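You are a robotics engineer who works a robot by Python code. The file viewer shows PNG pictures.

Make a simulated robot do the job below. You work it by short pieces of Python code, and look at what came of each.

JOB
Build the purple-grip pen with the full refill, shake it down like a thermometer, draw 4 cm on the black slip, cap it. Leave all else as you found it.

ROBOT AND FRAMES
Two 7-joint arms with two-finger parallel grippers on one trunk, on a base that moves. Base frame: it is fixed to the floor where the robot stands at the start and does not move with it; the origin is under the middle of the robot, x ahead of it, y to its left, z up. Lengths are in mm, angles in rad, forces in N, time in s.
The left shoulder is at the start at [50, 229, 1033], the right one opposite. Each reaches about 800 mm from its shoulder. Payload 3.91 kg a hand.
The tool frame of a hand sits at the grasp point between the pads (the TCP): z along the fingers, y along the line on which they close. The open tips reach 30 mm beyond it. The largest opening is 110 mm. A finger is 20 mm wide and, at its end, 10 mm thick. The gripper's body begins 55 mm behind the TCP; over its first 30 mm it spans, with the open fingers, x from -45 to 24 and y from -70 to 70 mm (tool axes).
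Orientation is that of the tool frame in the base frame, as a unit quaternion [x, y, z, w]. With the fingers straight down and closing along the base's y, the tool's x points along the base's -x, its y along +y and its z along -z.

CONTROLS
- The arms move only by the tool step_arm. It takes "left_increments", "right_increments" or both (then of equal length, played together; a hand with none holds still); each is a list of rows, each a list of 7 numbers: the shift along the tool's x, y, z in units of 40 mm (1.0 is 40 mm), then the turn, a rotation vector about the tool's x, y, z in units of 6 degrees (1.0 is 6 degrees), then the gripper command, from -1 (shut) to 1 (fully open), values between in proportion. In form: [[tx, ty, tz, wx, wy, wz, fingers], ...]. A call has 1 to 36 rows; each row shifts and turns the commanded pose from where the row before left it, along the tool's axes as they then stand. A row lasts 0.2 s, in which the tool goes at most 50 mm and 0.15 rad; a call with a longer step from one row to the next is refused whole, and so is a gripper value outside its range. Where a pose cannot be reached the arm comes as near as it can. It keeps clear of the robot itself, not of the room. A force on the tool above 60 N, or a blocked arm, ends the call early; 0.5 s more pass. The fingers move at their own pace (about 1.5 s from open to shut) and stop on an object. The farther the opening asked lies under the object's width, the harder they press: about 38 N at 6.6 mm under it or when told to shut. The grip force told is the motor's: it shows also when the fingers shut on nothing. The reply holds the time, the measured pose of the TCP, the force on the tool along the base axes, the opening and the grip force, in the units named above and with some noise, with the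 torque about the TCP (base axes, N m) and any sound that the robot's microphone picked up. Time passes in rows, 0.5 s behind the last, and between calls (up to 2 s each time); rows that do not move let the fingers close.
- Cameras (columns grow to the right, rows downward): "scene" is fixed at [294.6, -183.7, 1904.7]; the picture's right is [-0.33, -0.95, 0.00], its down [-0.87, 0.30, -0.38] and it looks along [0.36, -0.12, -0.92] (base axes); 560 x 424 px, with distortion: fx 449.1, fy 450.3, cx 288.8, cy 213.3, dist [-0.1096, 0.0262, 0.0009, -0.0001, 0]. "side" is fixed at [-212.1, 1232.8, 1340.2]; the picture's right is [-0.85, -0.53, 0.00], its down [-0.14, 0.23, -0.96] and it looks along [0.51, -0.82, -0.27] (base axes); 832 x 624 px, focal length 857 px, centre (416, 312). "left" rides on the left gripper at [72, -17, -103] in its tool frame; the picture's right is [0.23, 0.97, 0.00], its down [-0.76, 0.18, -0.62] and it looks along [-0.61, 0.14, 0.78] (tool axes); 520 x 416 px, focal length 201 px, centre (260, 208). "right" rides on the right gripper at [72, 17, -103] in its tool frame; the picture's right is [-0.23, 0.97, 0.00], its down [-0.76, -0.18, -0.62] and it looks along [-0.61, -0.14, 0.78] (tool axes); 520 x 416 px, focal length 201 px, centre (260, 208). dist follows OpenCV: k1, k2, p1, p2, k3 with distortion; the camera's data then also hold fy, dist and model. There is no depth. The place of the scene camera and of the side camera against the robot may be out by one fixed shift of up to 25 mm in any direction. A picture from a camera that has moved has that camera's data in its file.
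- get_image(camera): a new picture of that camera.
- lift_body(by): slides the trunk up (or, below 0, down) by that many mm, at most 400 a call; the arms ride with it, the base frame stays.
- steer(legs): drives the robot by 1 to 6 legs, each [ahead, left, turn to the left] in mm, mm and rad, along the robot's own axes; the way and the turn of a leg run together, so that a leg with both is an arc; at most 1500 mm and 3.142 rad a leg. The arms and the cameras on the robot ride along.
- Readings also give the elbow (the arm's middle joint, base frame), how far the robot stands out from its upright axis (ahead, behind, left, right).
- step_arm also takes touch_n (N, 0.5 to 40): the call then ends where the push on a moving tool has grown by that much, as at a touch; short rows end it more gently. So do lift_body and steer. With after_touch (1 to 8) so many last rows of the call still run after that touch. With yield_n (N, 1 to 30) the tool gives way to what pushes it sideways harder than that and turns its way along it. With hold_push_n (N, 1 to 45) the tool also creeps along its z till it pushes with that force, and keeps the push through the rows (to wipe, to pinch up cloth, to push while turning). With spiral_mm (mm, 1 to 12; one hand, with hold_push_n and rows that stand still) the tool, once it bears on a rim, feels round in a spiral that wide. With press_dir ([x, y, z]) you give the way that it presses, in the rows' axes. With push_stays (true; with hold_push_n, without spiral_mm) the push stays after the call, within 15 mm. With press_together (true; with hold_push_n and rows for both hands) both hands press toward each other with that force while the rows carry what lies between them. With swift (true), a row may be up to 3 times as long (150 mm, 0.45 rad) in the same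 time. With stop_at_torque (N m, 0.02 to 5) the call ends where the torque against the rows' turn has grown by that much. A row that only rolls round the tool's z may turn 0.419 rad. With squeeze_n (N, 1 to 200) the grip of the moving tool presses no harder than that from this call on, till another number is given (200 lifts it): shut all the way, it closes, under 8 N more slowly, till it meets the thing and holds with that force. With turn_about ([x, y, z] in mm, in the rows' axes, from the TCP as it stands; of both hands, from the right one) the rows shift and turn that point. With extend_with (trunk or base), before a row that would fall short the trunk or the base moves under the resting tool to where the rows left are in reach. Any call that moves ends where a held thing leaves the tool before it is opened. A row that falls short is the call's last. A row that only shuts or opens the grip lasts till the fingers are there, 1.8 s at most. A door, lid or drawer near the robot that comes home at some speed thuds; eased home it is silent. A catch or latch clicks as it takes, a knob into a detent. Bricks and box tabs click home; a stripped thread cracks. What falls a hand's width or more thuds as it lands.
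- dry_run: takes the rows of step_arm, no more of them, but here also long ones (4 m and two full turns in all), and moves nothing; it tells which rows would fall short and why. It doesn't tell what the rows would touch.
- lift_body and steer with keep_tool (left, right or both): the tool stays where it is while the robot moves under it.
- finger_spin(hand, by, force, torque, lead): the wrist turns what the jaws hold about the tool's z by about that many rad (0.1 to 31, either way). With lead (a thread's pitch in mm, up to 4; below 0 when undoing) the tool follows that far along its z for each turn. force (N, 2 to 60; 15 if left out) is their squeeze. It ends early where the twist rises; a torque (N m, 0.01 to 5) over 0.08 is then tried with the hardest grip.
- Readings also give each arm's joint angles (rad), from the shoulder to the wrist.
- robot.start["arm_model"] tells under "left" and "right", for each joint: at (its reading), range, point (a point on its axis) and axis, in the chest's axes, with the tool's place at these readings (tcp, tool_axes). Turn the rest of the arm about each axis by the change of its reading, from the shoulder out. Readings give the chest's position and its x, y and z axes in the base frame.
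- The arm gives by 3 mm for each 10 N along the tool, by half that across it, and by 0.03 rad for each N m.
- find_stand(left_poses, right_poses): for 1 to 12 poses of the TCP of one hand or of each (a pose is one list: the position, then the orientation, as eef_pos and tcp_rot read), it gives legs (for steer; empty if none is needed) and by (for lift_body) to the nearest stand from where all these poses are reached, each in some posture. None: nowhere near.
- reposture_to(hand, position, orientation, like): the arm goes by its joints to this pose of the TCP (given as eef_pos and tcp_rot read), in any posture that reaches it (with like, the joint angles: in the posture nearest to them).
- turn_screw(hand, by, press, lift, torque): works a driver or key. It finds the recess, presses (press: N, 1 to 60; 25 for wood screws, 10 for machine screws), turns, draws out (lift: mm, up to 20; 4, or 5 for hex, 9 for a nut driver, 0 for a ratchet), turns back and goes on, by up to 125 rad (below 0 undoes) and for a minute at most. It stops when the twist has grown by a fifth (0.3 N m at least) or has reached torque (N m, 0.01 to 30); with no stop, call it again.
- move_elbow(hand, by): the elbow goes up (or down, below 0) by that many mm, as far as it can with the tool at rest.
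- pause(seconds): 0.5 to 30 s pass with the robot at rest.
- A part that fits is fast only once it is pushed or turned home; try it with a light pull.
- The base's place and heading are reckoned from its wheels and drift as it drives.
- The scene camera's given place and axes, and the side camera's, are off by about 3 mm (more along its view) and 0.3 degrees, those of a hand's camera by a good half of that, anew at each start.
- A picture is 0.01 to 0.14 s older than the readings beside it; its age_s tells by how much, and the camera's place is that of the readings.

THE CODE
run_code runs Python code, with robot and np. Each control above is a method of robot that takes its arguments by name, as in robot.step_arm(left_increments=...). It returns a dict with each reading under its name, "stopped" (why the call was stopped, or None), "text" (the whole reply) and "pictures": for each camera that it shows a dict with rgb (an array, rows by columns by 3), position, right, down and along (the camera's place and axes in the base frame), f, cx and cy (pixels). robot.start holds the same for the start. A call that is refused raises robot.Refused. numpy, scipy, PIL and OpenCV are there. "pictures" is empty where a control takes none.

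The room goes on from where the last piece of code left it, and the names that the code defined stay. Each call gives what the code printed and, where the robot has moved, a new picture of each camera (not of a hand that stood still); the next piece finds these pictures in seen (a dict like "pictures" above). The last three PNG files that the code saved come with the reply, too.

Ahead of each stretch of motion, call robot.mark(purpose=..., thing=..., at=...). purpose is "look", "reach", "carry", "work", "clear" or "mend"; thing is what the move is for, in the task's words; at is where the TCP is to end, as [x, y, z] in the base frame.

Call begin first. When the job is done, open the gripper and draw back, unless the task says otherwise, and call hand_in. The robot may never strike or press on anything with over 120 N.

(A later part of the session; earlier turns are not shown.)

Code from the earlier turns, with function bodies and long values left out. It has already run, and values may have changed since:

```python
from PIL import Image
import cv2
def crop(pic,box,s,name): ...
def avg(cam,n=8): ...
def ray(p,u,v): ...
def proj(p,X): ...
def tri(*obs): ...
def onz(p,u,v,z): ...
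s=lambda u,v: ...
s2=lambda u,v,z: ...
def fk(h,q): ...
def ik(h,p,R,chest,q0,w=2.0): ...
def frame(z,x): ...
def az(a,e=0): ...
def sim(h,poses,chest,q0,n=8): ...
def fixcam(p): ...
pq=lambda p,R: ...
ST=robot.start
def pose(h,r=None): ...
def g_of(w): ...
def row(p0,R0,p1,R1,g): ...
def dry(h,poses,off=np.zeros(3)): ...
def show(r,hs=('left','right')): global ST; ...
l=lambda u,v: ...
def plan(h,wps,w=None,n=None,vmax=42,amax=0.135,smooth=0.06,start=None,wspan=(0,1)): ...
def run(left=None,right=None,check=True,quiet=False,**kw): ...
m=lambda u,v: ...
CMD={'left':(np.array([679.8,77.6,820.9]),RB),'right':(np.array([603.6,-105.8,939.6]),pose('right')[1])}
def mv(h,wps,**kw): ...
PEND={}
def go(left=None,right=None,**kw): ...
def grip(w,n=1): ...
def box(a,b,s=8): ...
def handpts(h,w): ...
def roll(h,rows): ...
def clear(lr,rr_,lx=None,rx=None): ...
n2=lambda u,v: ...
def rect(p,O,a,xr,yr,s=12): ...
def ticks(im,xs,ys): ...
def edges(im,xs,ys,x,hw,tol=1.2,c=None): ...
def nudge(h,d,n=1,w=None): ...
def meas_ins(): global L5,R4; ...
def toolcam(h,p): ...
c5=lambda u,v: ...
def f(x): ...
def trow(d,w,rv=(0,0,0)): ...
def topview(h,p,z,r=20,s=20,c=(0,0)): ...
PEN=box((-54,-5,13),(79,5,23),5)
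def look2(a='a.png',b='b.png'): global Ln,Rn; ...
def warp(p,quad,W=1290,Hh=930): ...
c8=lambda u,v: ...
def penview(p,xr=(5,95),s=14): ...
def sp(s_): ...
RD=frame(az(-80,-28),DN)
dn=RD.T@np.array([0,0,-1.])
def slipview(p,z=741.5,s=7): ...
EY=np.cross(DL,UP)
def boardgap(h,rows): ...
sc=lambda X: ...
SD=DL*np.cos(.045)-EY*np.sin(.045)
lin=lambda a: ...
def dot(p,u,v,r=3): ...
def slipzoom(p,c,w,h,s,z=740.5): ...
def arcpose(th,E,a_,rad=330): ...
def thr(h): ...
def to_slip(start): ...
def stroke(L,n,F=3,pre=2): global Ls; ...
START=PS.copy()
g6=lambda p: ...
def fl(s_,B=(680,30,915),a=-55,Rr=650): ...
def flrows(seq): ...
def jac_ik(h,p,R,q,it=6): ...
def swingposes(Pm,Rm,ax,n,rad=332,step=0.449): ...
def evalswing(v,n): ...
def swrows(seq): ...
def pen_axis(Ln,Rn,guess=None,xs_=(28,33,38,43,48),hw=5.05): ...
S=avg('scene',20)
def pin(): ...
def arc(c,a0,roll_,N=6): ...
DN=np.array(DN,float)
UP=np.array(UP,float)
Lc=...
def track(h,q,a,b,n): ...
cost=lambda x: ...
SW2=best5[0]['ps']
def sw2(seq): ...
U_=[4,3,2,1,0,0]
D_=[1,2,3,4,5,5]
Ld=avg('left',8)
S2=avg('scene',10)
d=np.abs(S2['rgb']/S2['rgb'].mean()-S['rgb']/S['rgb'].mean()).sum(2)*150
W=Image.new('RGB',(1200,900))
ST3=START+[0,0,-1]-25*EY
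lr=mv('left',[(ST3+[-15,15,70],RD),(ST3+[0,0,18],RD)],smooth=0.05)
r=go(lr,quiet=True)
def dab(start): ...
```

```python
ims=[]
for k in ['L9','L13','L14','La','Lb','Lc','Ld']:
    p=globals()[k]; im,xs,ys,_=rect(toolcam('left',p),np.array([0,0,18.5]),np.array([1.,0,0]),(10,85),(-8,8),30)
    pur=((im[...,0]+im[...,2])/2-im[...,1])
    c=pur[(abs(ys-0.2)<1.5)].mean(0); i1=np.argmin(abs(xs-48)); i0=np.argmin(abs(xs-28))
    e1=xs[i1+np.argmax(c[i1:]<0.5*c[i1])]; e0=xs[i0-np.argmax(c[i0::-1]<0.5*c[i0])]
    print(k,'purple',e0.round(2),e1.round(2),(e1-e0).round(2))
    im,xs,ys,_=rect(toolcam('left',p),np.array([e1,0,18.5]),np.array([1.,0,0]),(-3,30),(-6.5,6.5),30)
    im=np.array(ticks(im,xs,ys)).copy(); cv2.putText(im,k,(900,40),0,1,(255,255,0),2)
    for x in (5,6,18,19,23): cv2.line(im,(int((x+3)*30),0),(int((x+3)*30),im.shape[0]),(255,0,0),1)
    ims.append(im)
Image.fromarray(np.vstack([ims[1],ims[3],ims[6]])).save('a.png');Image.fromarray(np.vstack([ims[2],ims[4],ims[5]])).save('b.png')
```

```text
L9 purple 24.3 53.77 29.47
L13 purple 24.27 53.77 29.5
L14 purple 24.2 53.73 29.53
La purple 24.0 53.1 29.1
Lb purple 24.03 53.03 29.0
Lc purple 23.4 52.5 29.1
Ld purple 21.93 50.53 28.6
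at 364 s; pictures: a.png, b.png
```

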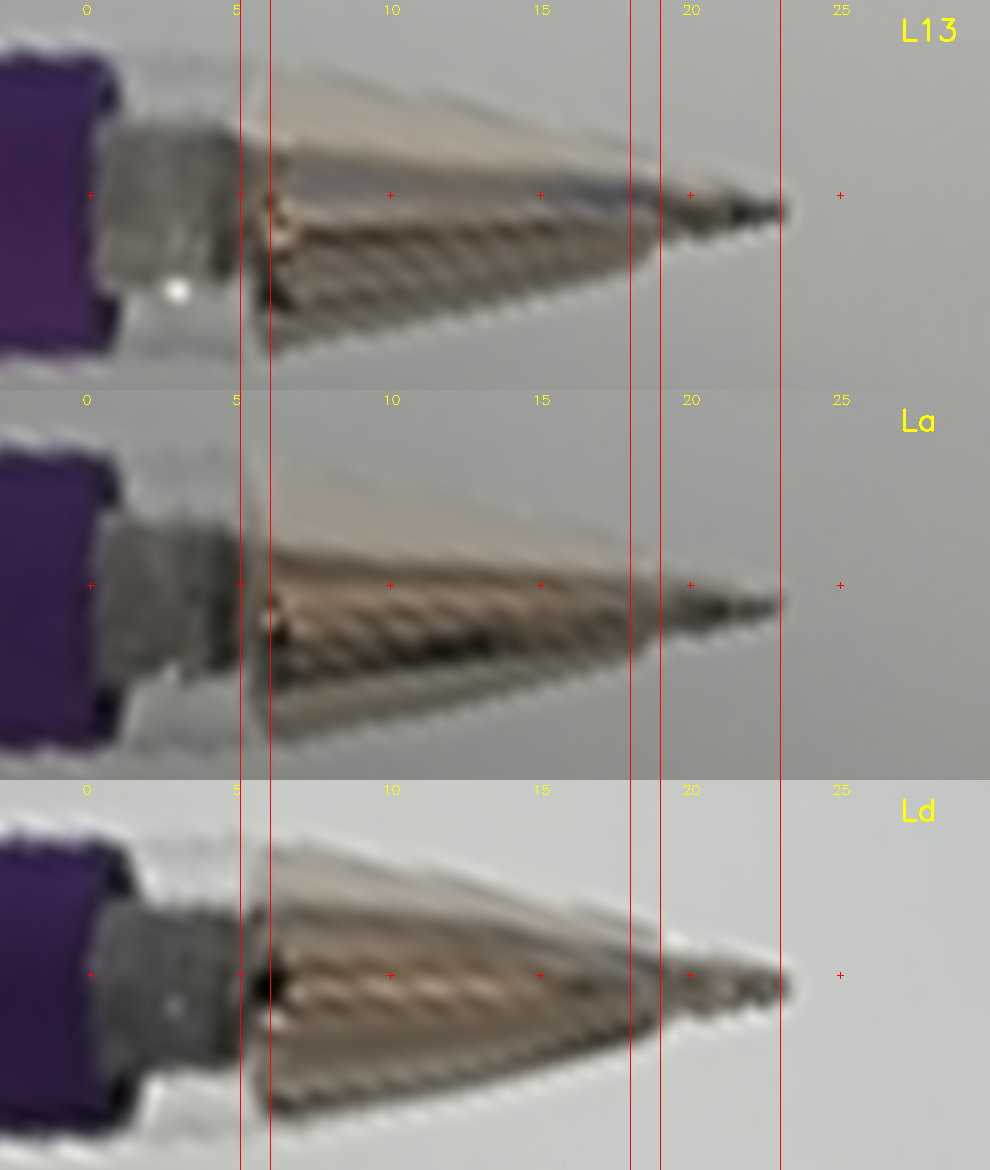

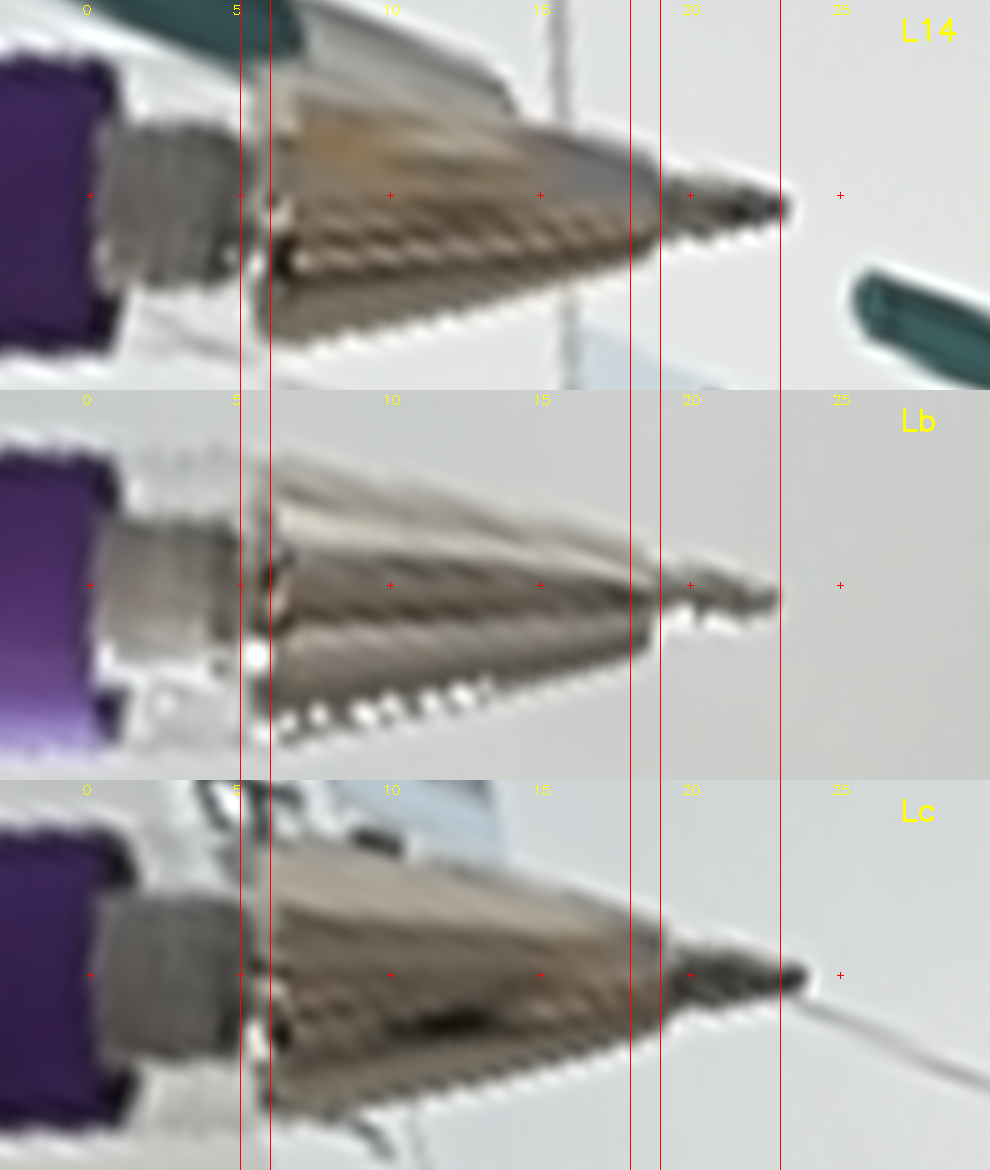

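```python
CMD['left']=pose('left'); pL=CMD['left'][0]; CMD['right']=pose('right')
U2=np.array([655,-45,850.]); RU3=frame(az(-68,-1),UP)
lr=mv('left',[(pL+[0,8,40],RD),([668,-110,870],frame(az(-74,-12),az(-164))),(U2,RU3)],smooth=0.03)
rr=grip(0,3)+mv('right',[([690,-270,930],frame(DN,az(-70))),([662,-68,985],frame(DN,az(15)))],w=24,n=len(lr)-3,smooth=0.05)
print(len(lr)); clear(lr,rr,PEN,None); boardgap('left',lr); boardgap('right',rr)
print(robot.dry_run(left_increments=lr,right_increments=rr)['text'])
```

```text
27
gap [44. 58. 69. 73. 74. 75. 77. 80. 84. 89. 94. 95. 90. 82. 74. 66. 61. 58. 57. 51. 42. 32. 22. 18. 21. 25. 26.]
zmin [[741. 762. 773. 777. 780. 785. 791. 799. 807. 810. 809. 809. 810. 812. 805. 798. 793. 788. 785. 784. 784. 786. 789. 794. 797. 796. 796.]
 [785. 785. 785. 788. 799. 813. 828. 843. 858. 873. 888. 898. 905. 909. 913. 917. 921. 924. 928. 932. 936. 940. 944. 947. 951. 954. 955.]]
board [61, 71, 78, 81, 85, 85, 84, 84, 85, 88, 92, 98, 105, 112, 118, 124, 131, 136, 128, 120, 114, 108, 105, 102, 101, 101, 102]
board [68, 68, 68, 71, 79, 90, 101, 112, 123, 133, 142, 149, 154, 158, 162, 166, 170, 172, 170, 169, 169, 169, 171, 174, 174, 174, 174]
every row is in reach
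at 364 s; pictures: scene, side
```

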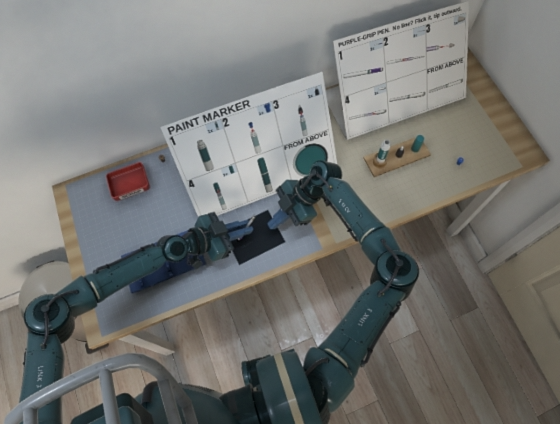

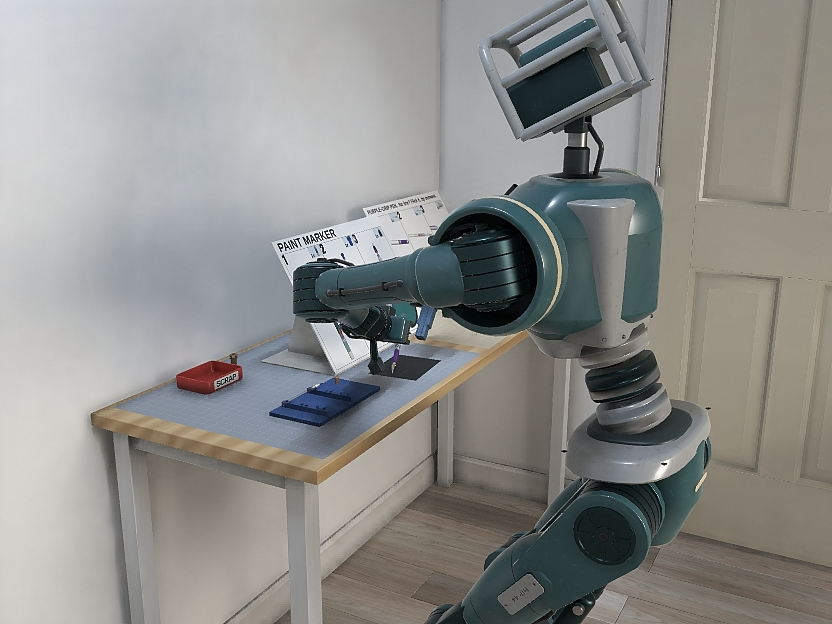

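```python
robot.mark(purpose='mend',thing='pen, upright to reseat the nose cone',at=U2.tolist())
PEND.clear()
r=go(nudge('left',[0,-3,12],2),quiet=True)
Le=avg('left',10); b=dict(Le); b['rgb']=np.clip(Le['rgb']*2,0,255); crop(b,(240,0,360,110),8,'b.png')
```

```text
t 364.9 stopped None
  left [706.4, -176.5, 824.7] [0.55, 0.656, -0.333, 0.395] F [-0.3, -0.3, -0.5] T [-0.01, -0.03, 0.0] w 10.1 gf 37.7 q [1.368, -0.044, -1.908, 1.147, 2.433, -0.182, -0.986]
  * left joints allow a turn about the tool's z of [2.269, -4.189]
   err left [-0.5 -0.1 -1.1] [0.18 0.06 0.07]
at 365 s; pictures: scene, left, side, b.png
```

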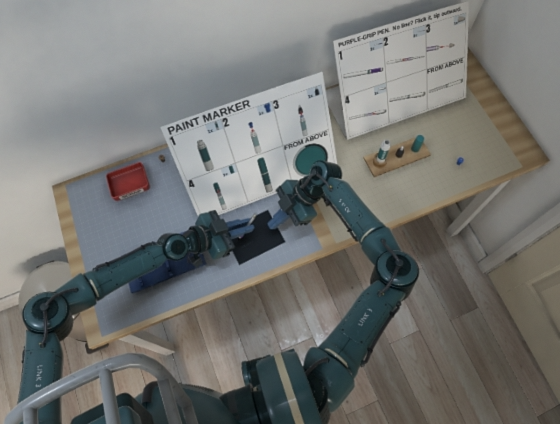

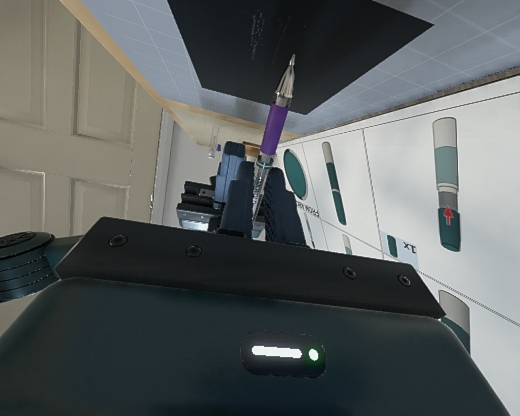

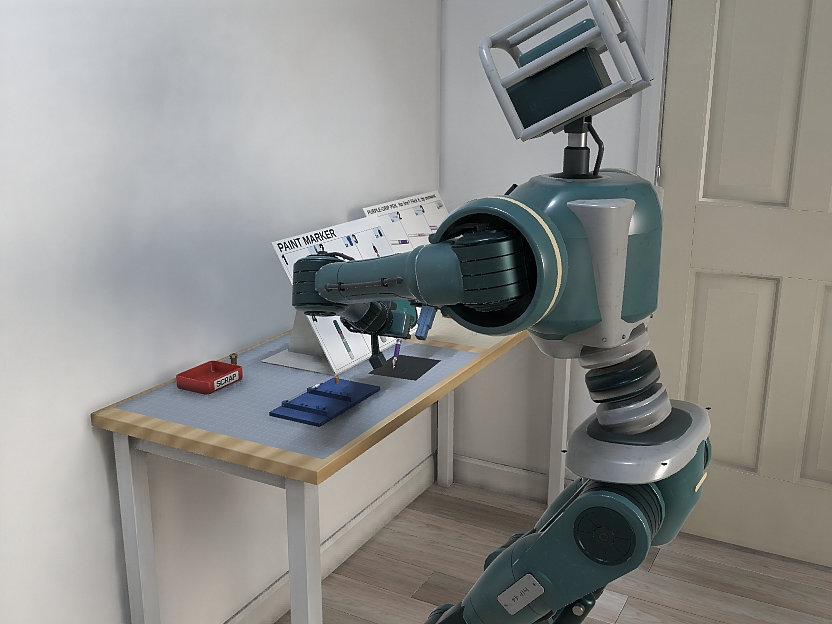

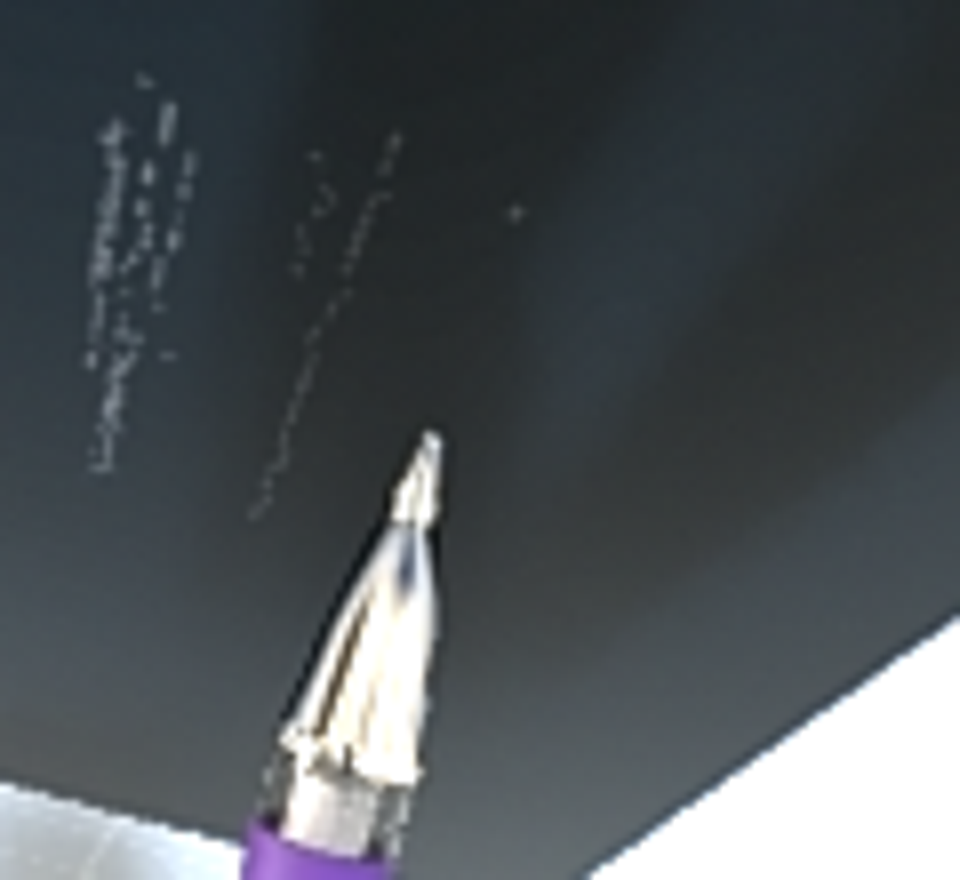

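```python
pL=CMD['left'][0]; CMD['right']=pose('right')
lr=mv('left',[(pL+[0,10,30],RD),([668,-110,870],frame(az(-74,-12),az(-164))),(U2,RU3)],smooth=0.03)
rr=grip(0,2)+mv('right',[([690,-270,955],frame(DN,az(-70))),([662,-66,983],frame(DN,az(20)))],w=24,n=len(lr)-2,smooth=0.05)
clear(lr,rr,PEN,None)
r=go(lr,rr)
Rn=avg('right',8);Ln=avg('left',8); Oa,ax_=pen_axis(Ln,Rn)
```

```text
gap [47. 61. 69. 69. 68. 69. 73. 79. 87. 95. 98. 95. 89. 82. 75. 70. 67. 65. 63. 53. 43. 33. 24. 20. 21. 23. 25.]
zmin [[752. 768. 776. 779. 783. 788. 794. 801. 809. 810. 809. 809. 810. 812. 805. 798. 792. 788. 785. 784. 784. 786. 789. 794. 797. 796. 796.]
 [785. 785. 789. 802. 819. 837. 855. 874. 892. 908. 920. 926. 929. 931. 933. 935. 937. 938. 940. 942. 944. 946. 948. 949. 951. 953. 953.]]
t 370.8 stopped None
  left [655.2, -45.1, 850.8] [0.592, -0.401, 0.58, 0.39] F [-0.2, -1.1, 0.3] T [-0.01, 0.05, -0.02] w 10.1 gf 37.9 q [0.679, 0.468, -1.262, 1.74, 2.412, -0.033, 1.508]
  right [663.9, -66.0, 981.6] [0.985, 0.172, 0.001, -0.001] F [0.4, 0.5, -0.2] T [-0.05, 0.0, 0.01] w 24.2 gf 0.0 q [1.63, 0.574, -1.401, 1.758, -1.482, 1.759, 0.852]
  * left joints allow a turn about the tool's z of [5.061, -1.92]
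  * right joints allow a turn about the tool's z of [2.094, -3.84]
   err left [ 0.2 -0.1  0.8] [ 0.36 -0.07 -0.03]
   err right [ 1.9  0.  -1.4] [ 0.13 -0.09 -0.19]
origin [667.1  -83.12 849.88] in tool [ 0.    3.19 39.72] axis [-0.1276, 0.4767, 0.8697] in tool [0.8582, -0.0629, -0.5095]
at 371 s; pictures: scene, right, left, side, a.png
```

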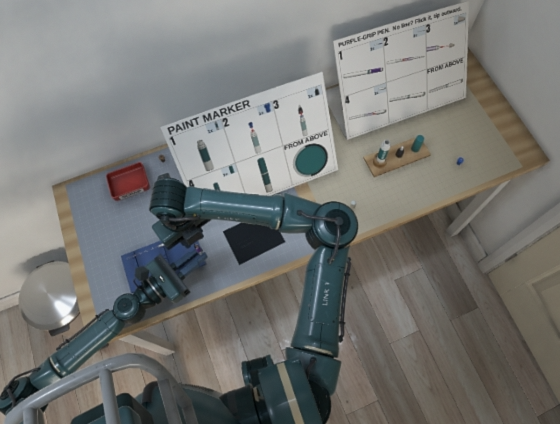

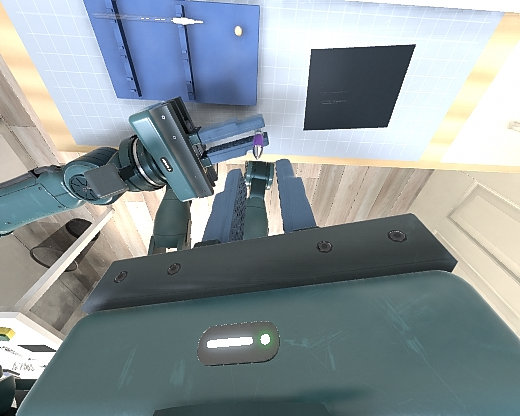

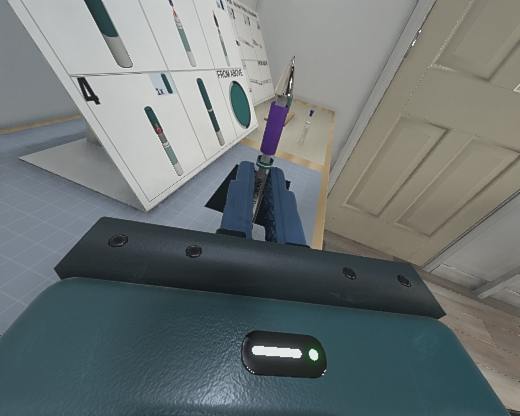

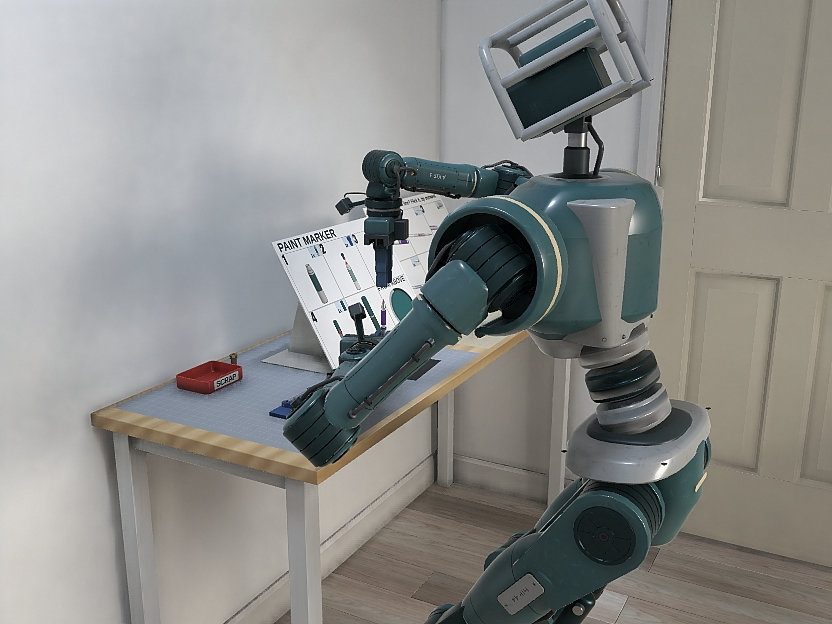

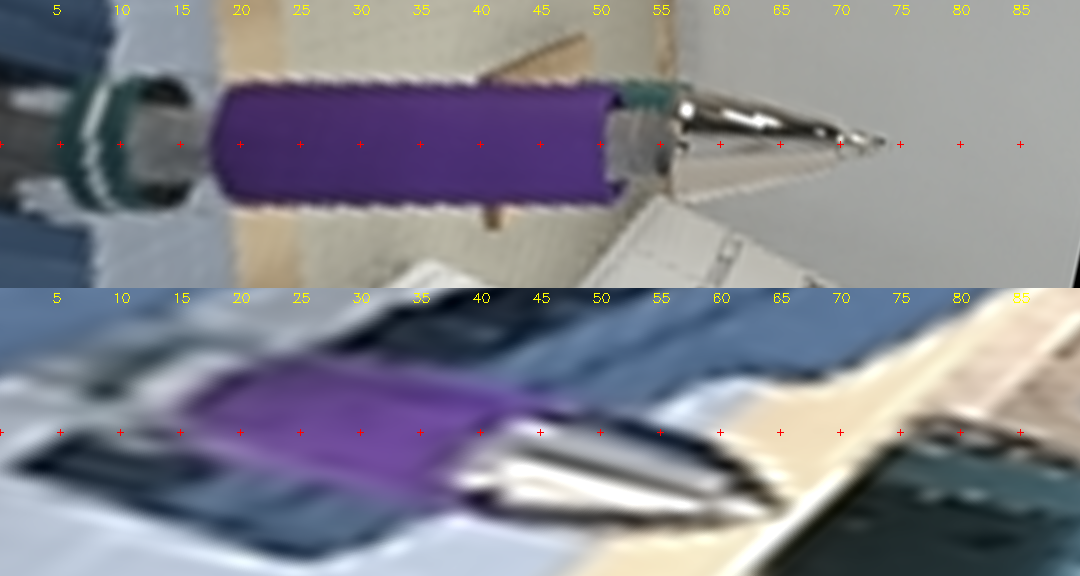

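```python
pL,RL=pose('left'); Oa=pL+RL@[0,0,19.5]; a=RL[:,0]; ims=[]
for p in (Ln,Rn):
    im,xs,ys,b=rect(p,Oa,a,(-10,90),(-12,12)); ims.append(ticks(im,xs,ys)); print('b in tool',RL.T@b)
Image.fromarray(np.vstack(ims)).save('a.png'); crop(Rn,(240,110,280,170),16,'b.png'); print(Oa,a)
```

```text
b in tool [-0.   -0.99  0.13]
b in tool [-0.    0.24  0.97]
[662.49 -63.18 850.36] [ 0.01 -0.02  1.  ]
at 371 s; pictures: a.png, b.png
```

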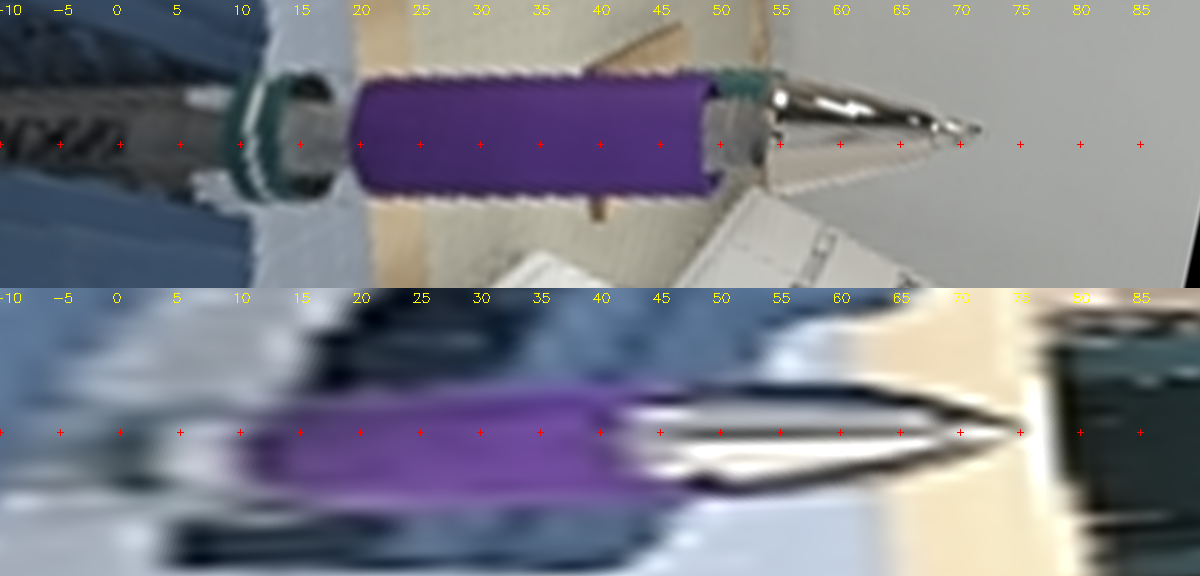

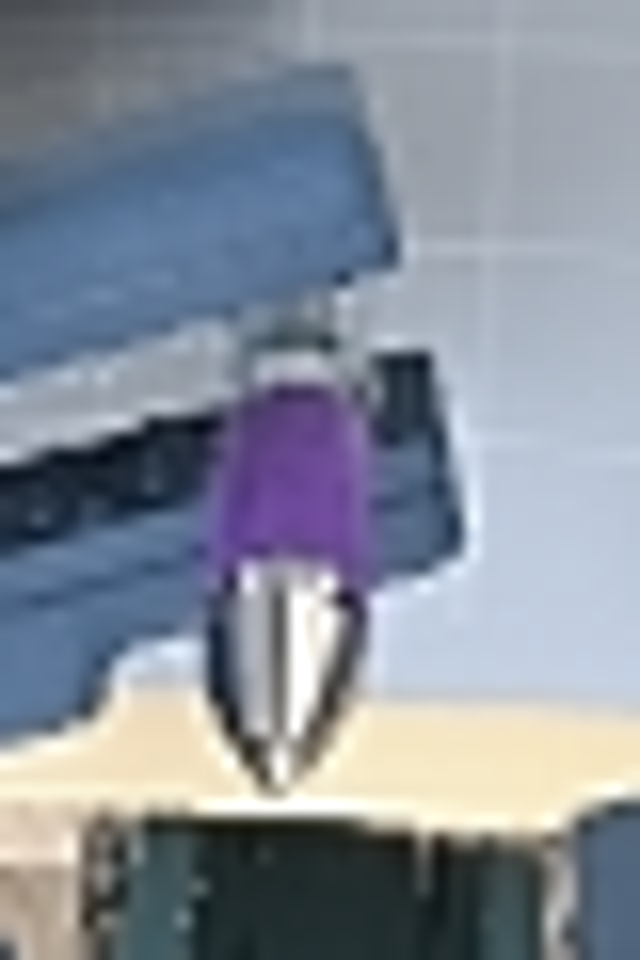

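```python
ap=RL@np.array([1,0.004,-0.042]); ap/=np.linalg.norm(ap); PB=pL+RL@[56,0.3,19.7]
RC5=frame(-ap,az(105)); CMD['right']=pose('right')
robot.mark(purpose='mend',thing='nose cone',at=(PB+ap*31).tolist())
r=go(right=mv('right',[(PB+ap*56,frame(-ap,az(95))),(PB+ap*33,RC5)],smooth=0.03))
look2()
```

```text
t 373.8 stopped None
  left [655.2, -45.1, 850.7] [0.592, -0.401, 0.581, 0.389] F [-0.1, 0.8, -0.6] T [-0.01, -0.01, 0.0] w 10.1 gf 38.0 q [0.679, 0.468, -1.262, 1.74, 2.412, -0.033, 1.508]
  right [660.7, -65.1, 940.3] [0.607, 0.795, -0.001, 0.009] F [0.7, -0.2, 0.4] T [0.0, 0.0, -0.02] w 24.2 gf 0.1 q [1.538, 0.576, -1.414, 1.794, -1.585, 1.721, -0.621]
  * right joints allow a turn about the tool's z of [3.665, -2.269]
   err right [-1.43 -0.87  0.97] [0.14 0.06 0.28]
at 374 s; pictures: scene, right, left, side, a.png, b.png
```

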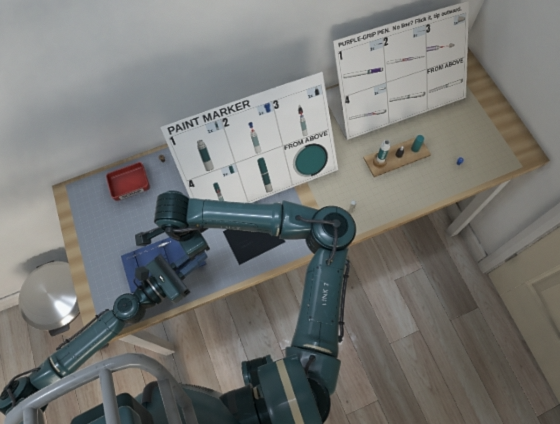

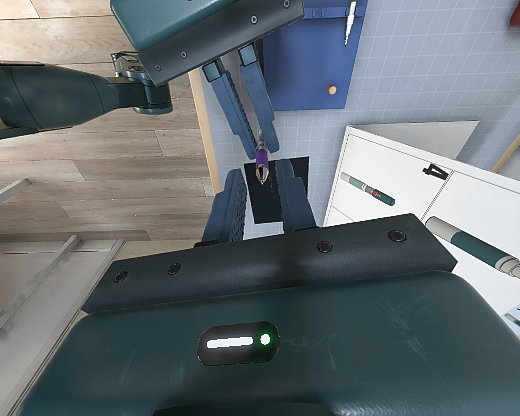

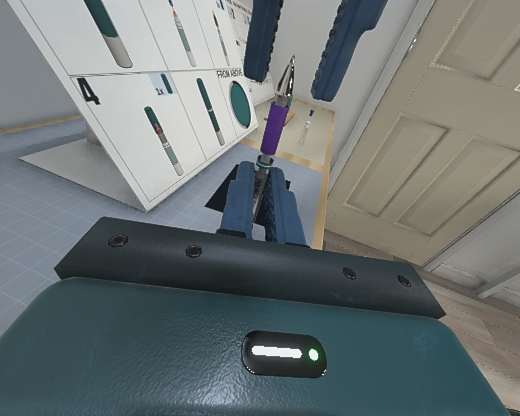

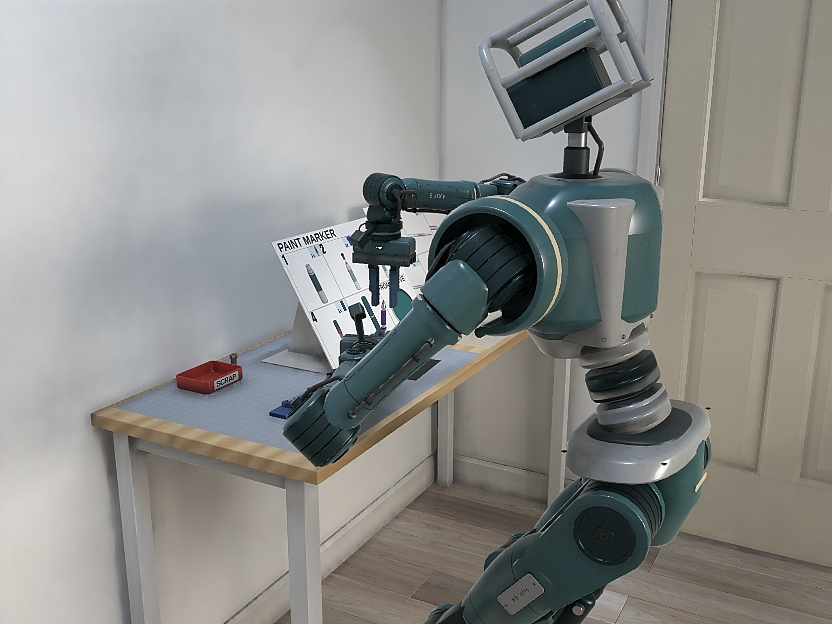

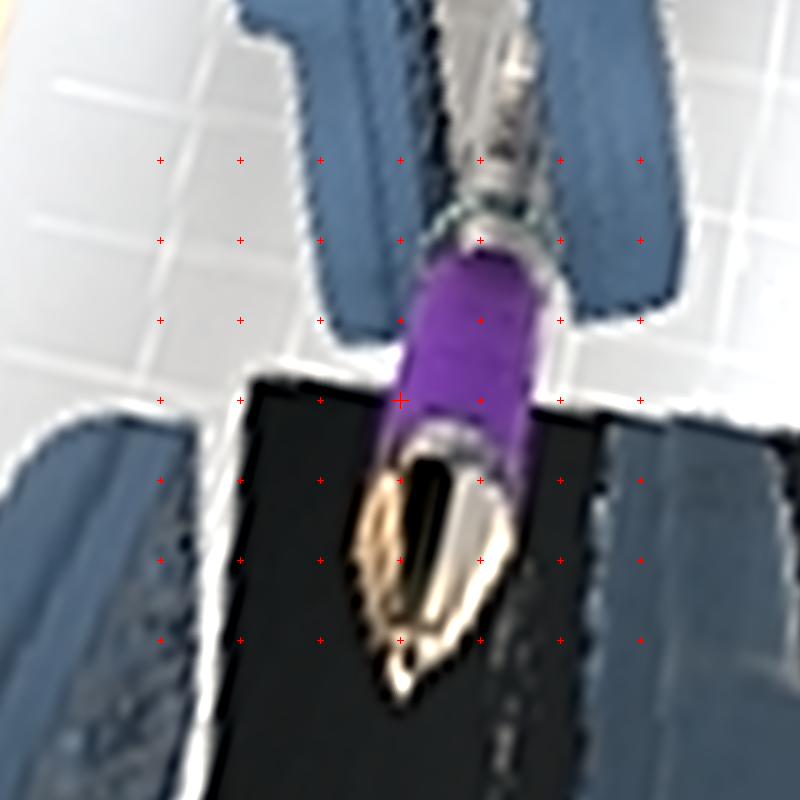

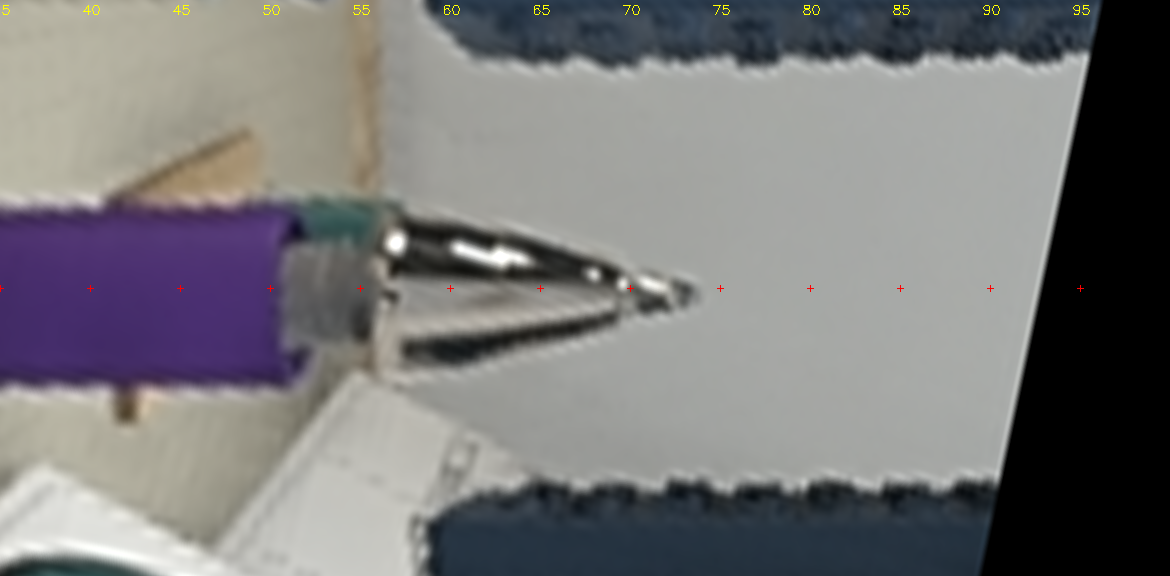

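```python
RR=pose('right')[1]
r=go(right=nudge('right',RR@np.array([0.5,1.3,3.6]),3),quiet=True)
look2()
r=run(right=grip(0,2),squeeze_n=200)
Image.open('b.png').save('c.png'); look2()
```

```text
t 374.6 stopped None
  right [662.8, -66.3, 936.3] [0.608, 0.794, -0.003, 0.011] F [0.1, 0.2, 0.6] T [-0.02, 0.0, 0.07] w 24.2 gf 0.0 q [1.531, 0.578, -1.419, 1.792, -1.592, 1.716, -0.623]
  * right joints allow a turn about the tool's z of [3.665, -2.269]
   err right [-0.5  -2.85  0.57] [-0.18  0.01  0.12]
t 375.6 stopped None
  left [655.1, -45.3, 850.7] [0.593, -0.4, 0.581, 0.388] F [-0.7, -0.9, -0.5] T [0.0, -0.01, 0.02] w 10.1 gf 37.8 q [0.681, 0.468, -1.264, 1.74, 2.412, -0.031, 1.508]
  right [662.1, -64.8, 936.3] [0.608, 0.794, -0.002, 0.01] F [0.6, 1.2, 0.1] T [0.0, 0.0, -0.03] w 8.1 gf 37.7 q [1.531, 0.576, -1.419, 1.791, -1.593, 1.714, -0.621]
  * left_mean force [-0.17, 0.04, -0.13]
  * right_mean force [0.29, 0.45, -0.08]
  * right joints allow a turn about the tool's z of [3.665, -2.269]
at 376 s; pictures: scene, right, side, c.png, a.png, b.png
```

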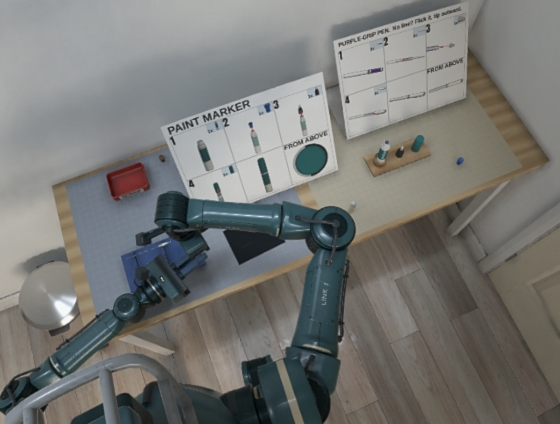

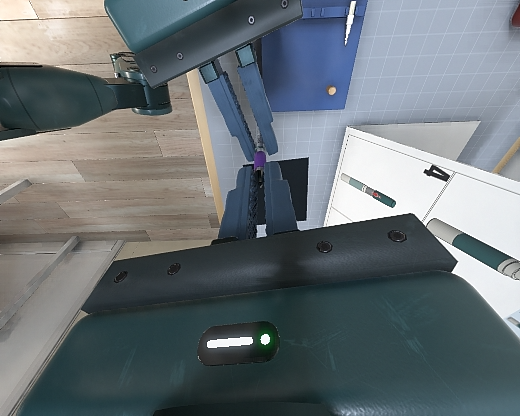

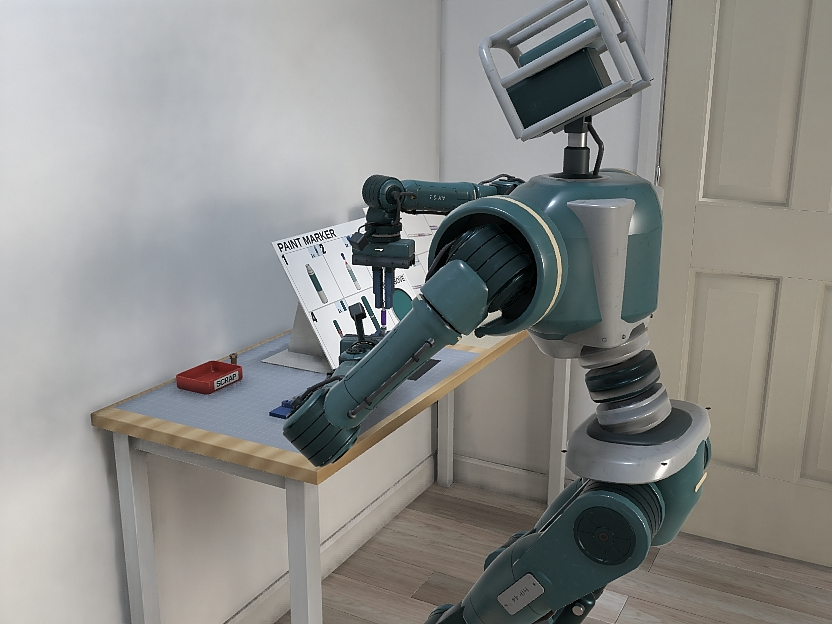

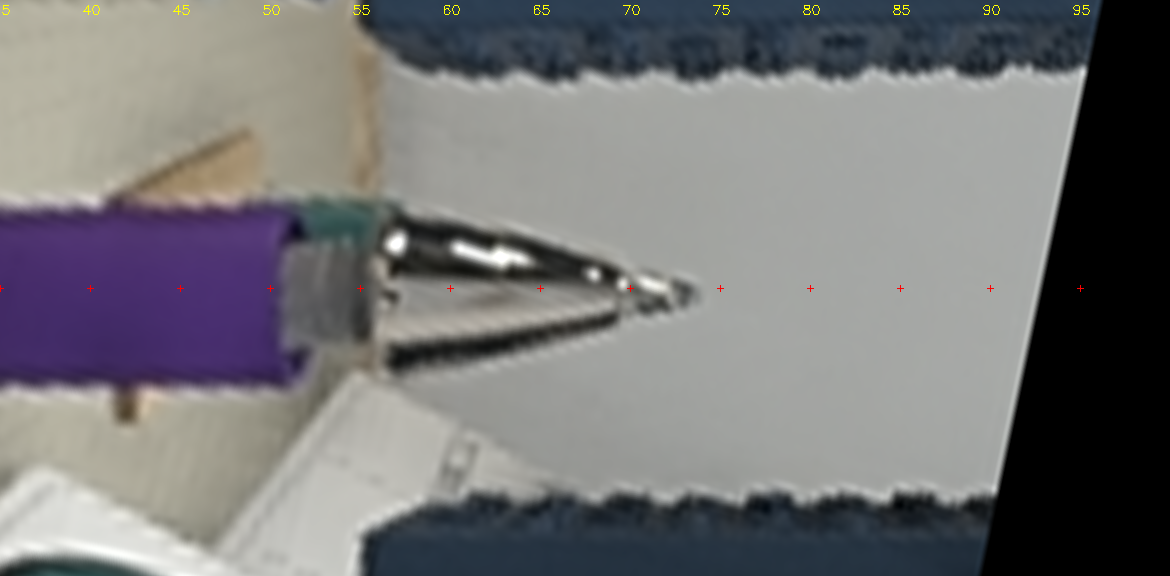

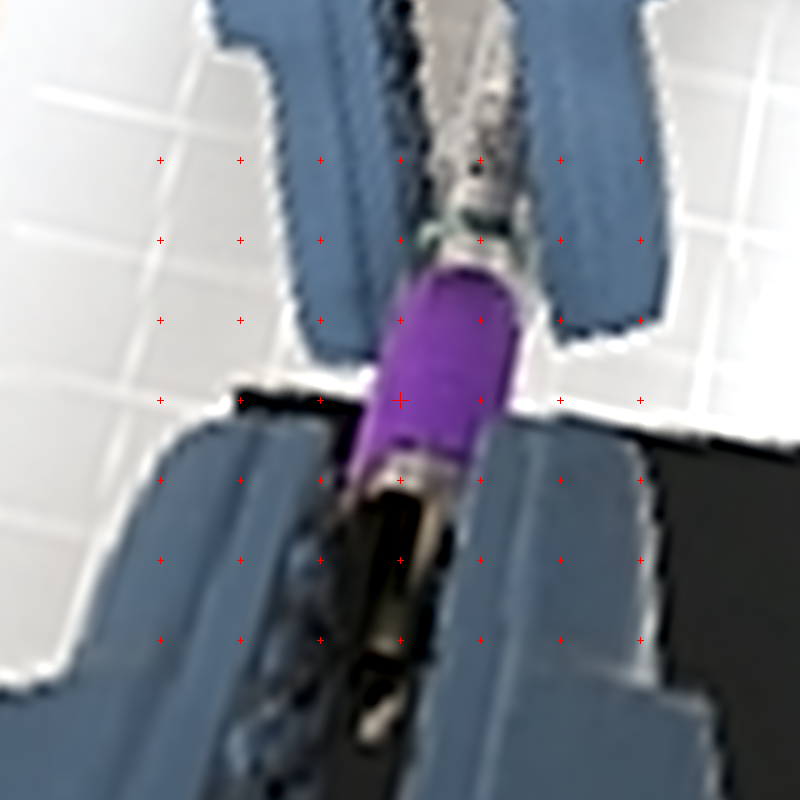

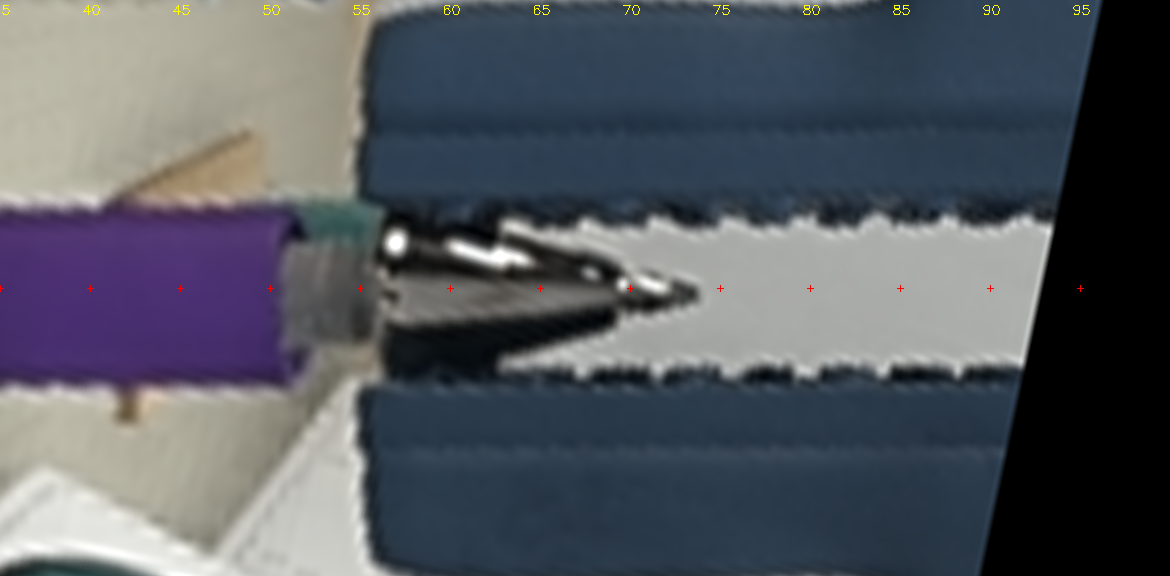

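```python
def tq(n=30):
    T=[]
    for i in range(n):
        r_=robot.get_image(camera='left')
        if 'right_wrist_torque' not in r_: print('no readings'); return
        T.append(r_['right_wrist_torque']+r_['left_wrist_torque']+r_['right_contact_force']+[r_['right_gripper_width']])
    print('mean',np.mean(T,0).round(3).tolist(),'sd',np.std(T,0).round(3)[2])
tq()
robot.mark(purpose='mend',thing='nose cone, eased back and screwed home again',at=pose('right')[0].tolist())
r=run(right=[trow((0,0,-0.013),0,(0,0,-0.1))]*8)
tq(); look2()
```

```text
no readings
t 377.8 stopped None
  left [655.1, -44.7, 850.5] [0.591, -0.401, 0.581, 0.391] F [-4.2, 0.2, -0.1] T [0.04, -0.24, -0.06] w 10.1 gf 37.4 q [0.672, 0.466, -1.253, 1.738, 2.41, -0.045, 1.504]
  right [662.5, -63.8, 936.2] [0.249, 0.969, -0.006, 0.01] F [3.4, -0.5, 0.5] T [0.02, -0.06, 0.0] w 8.1 gf 38.7 q [1.532, 0.571, -1.419, 1.791, -1.597, 1.716, -1.422]
  * right joints allow a turn about the tool's z of [4.363, -1.571]
no readings
at 378 s; pictures: scene, right, left, side, a.png, b.png
```

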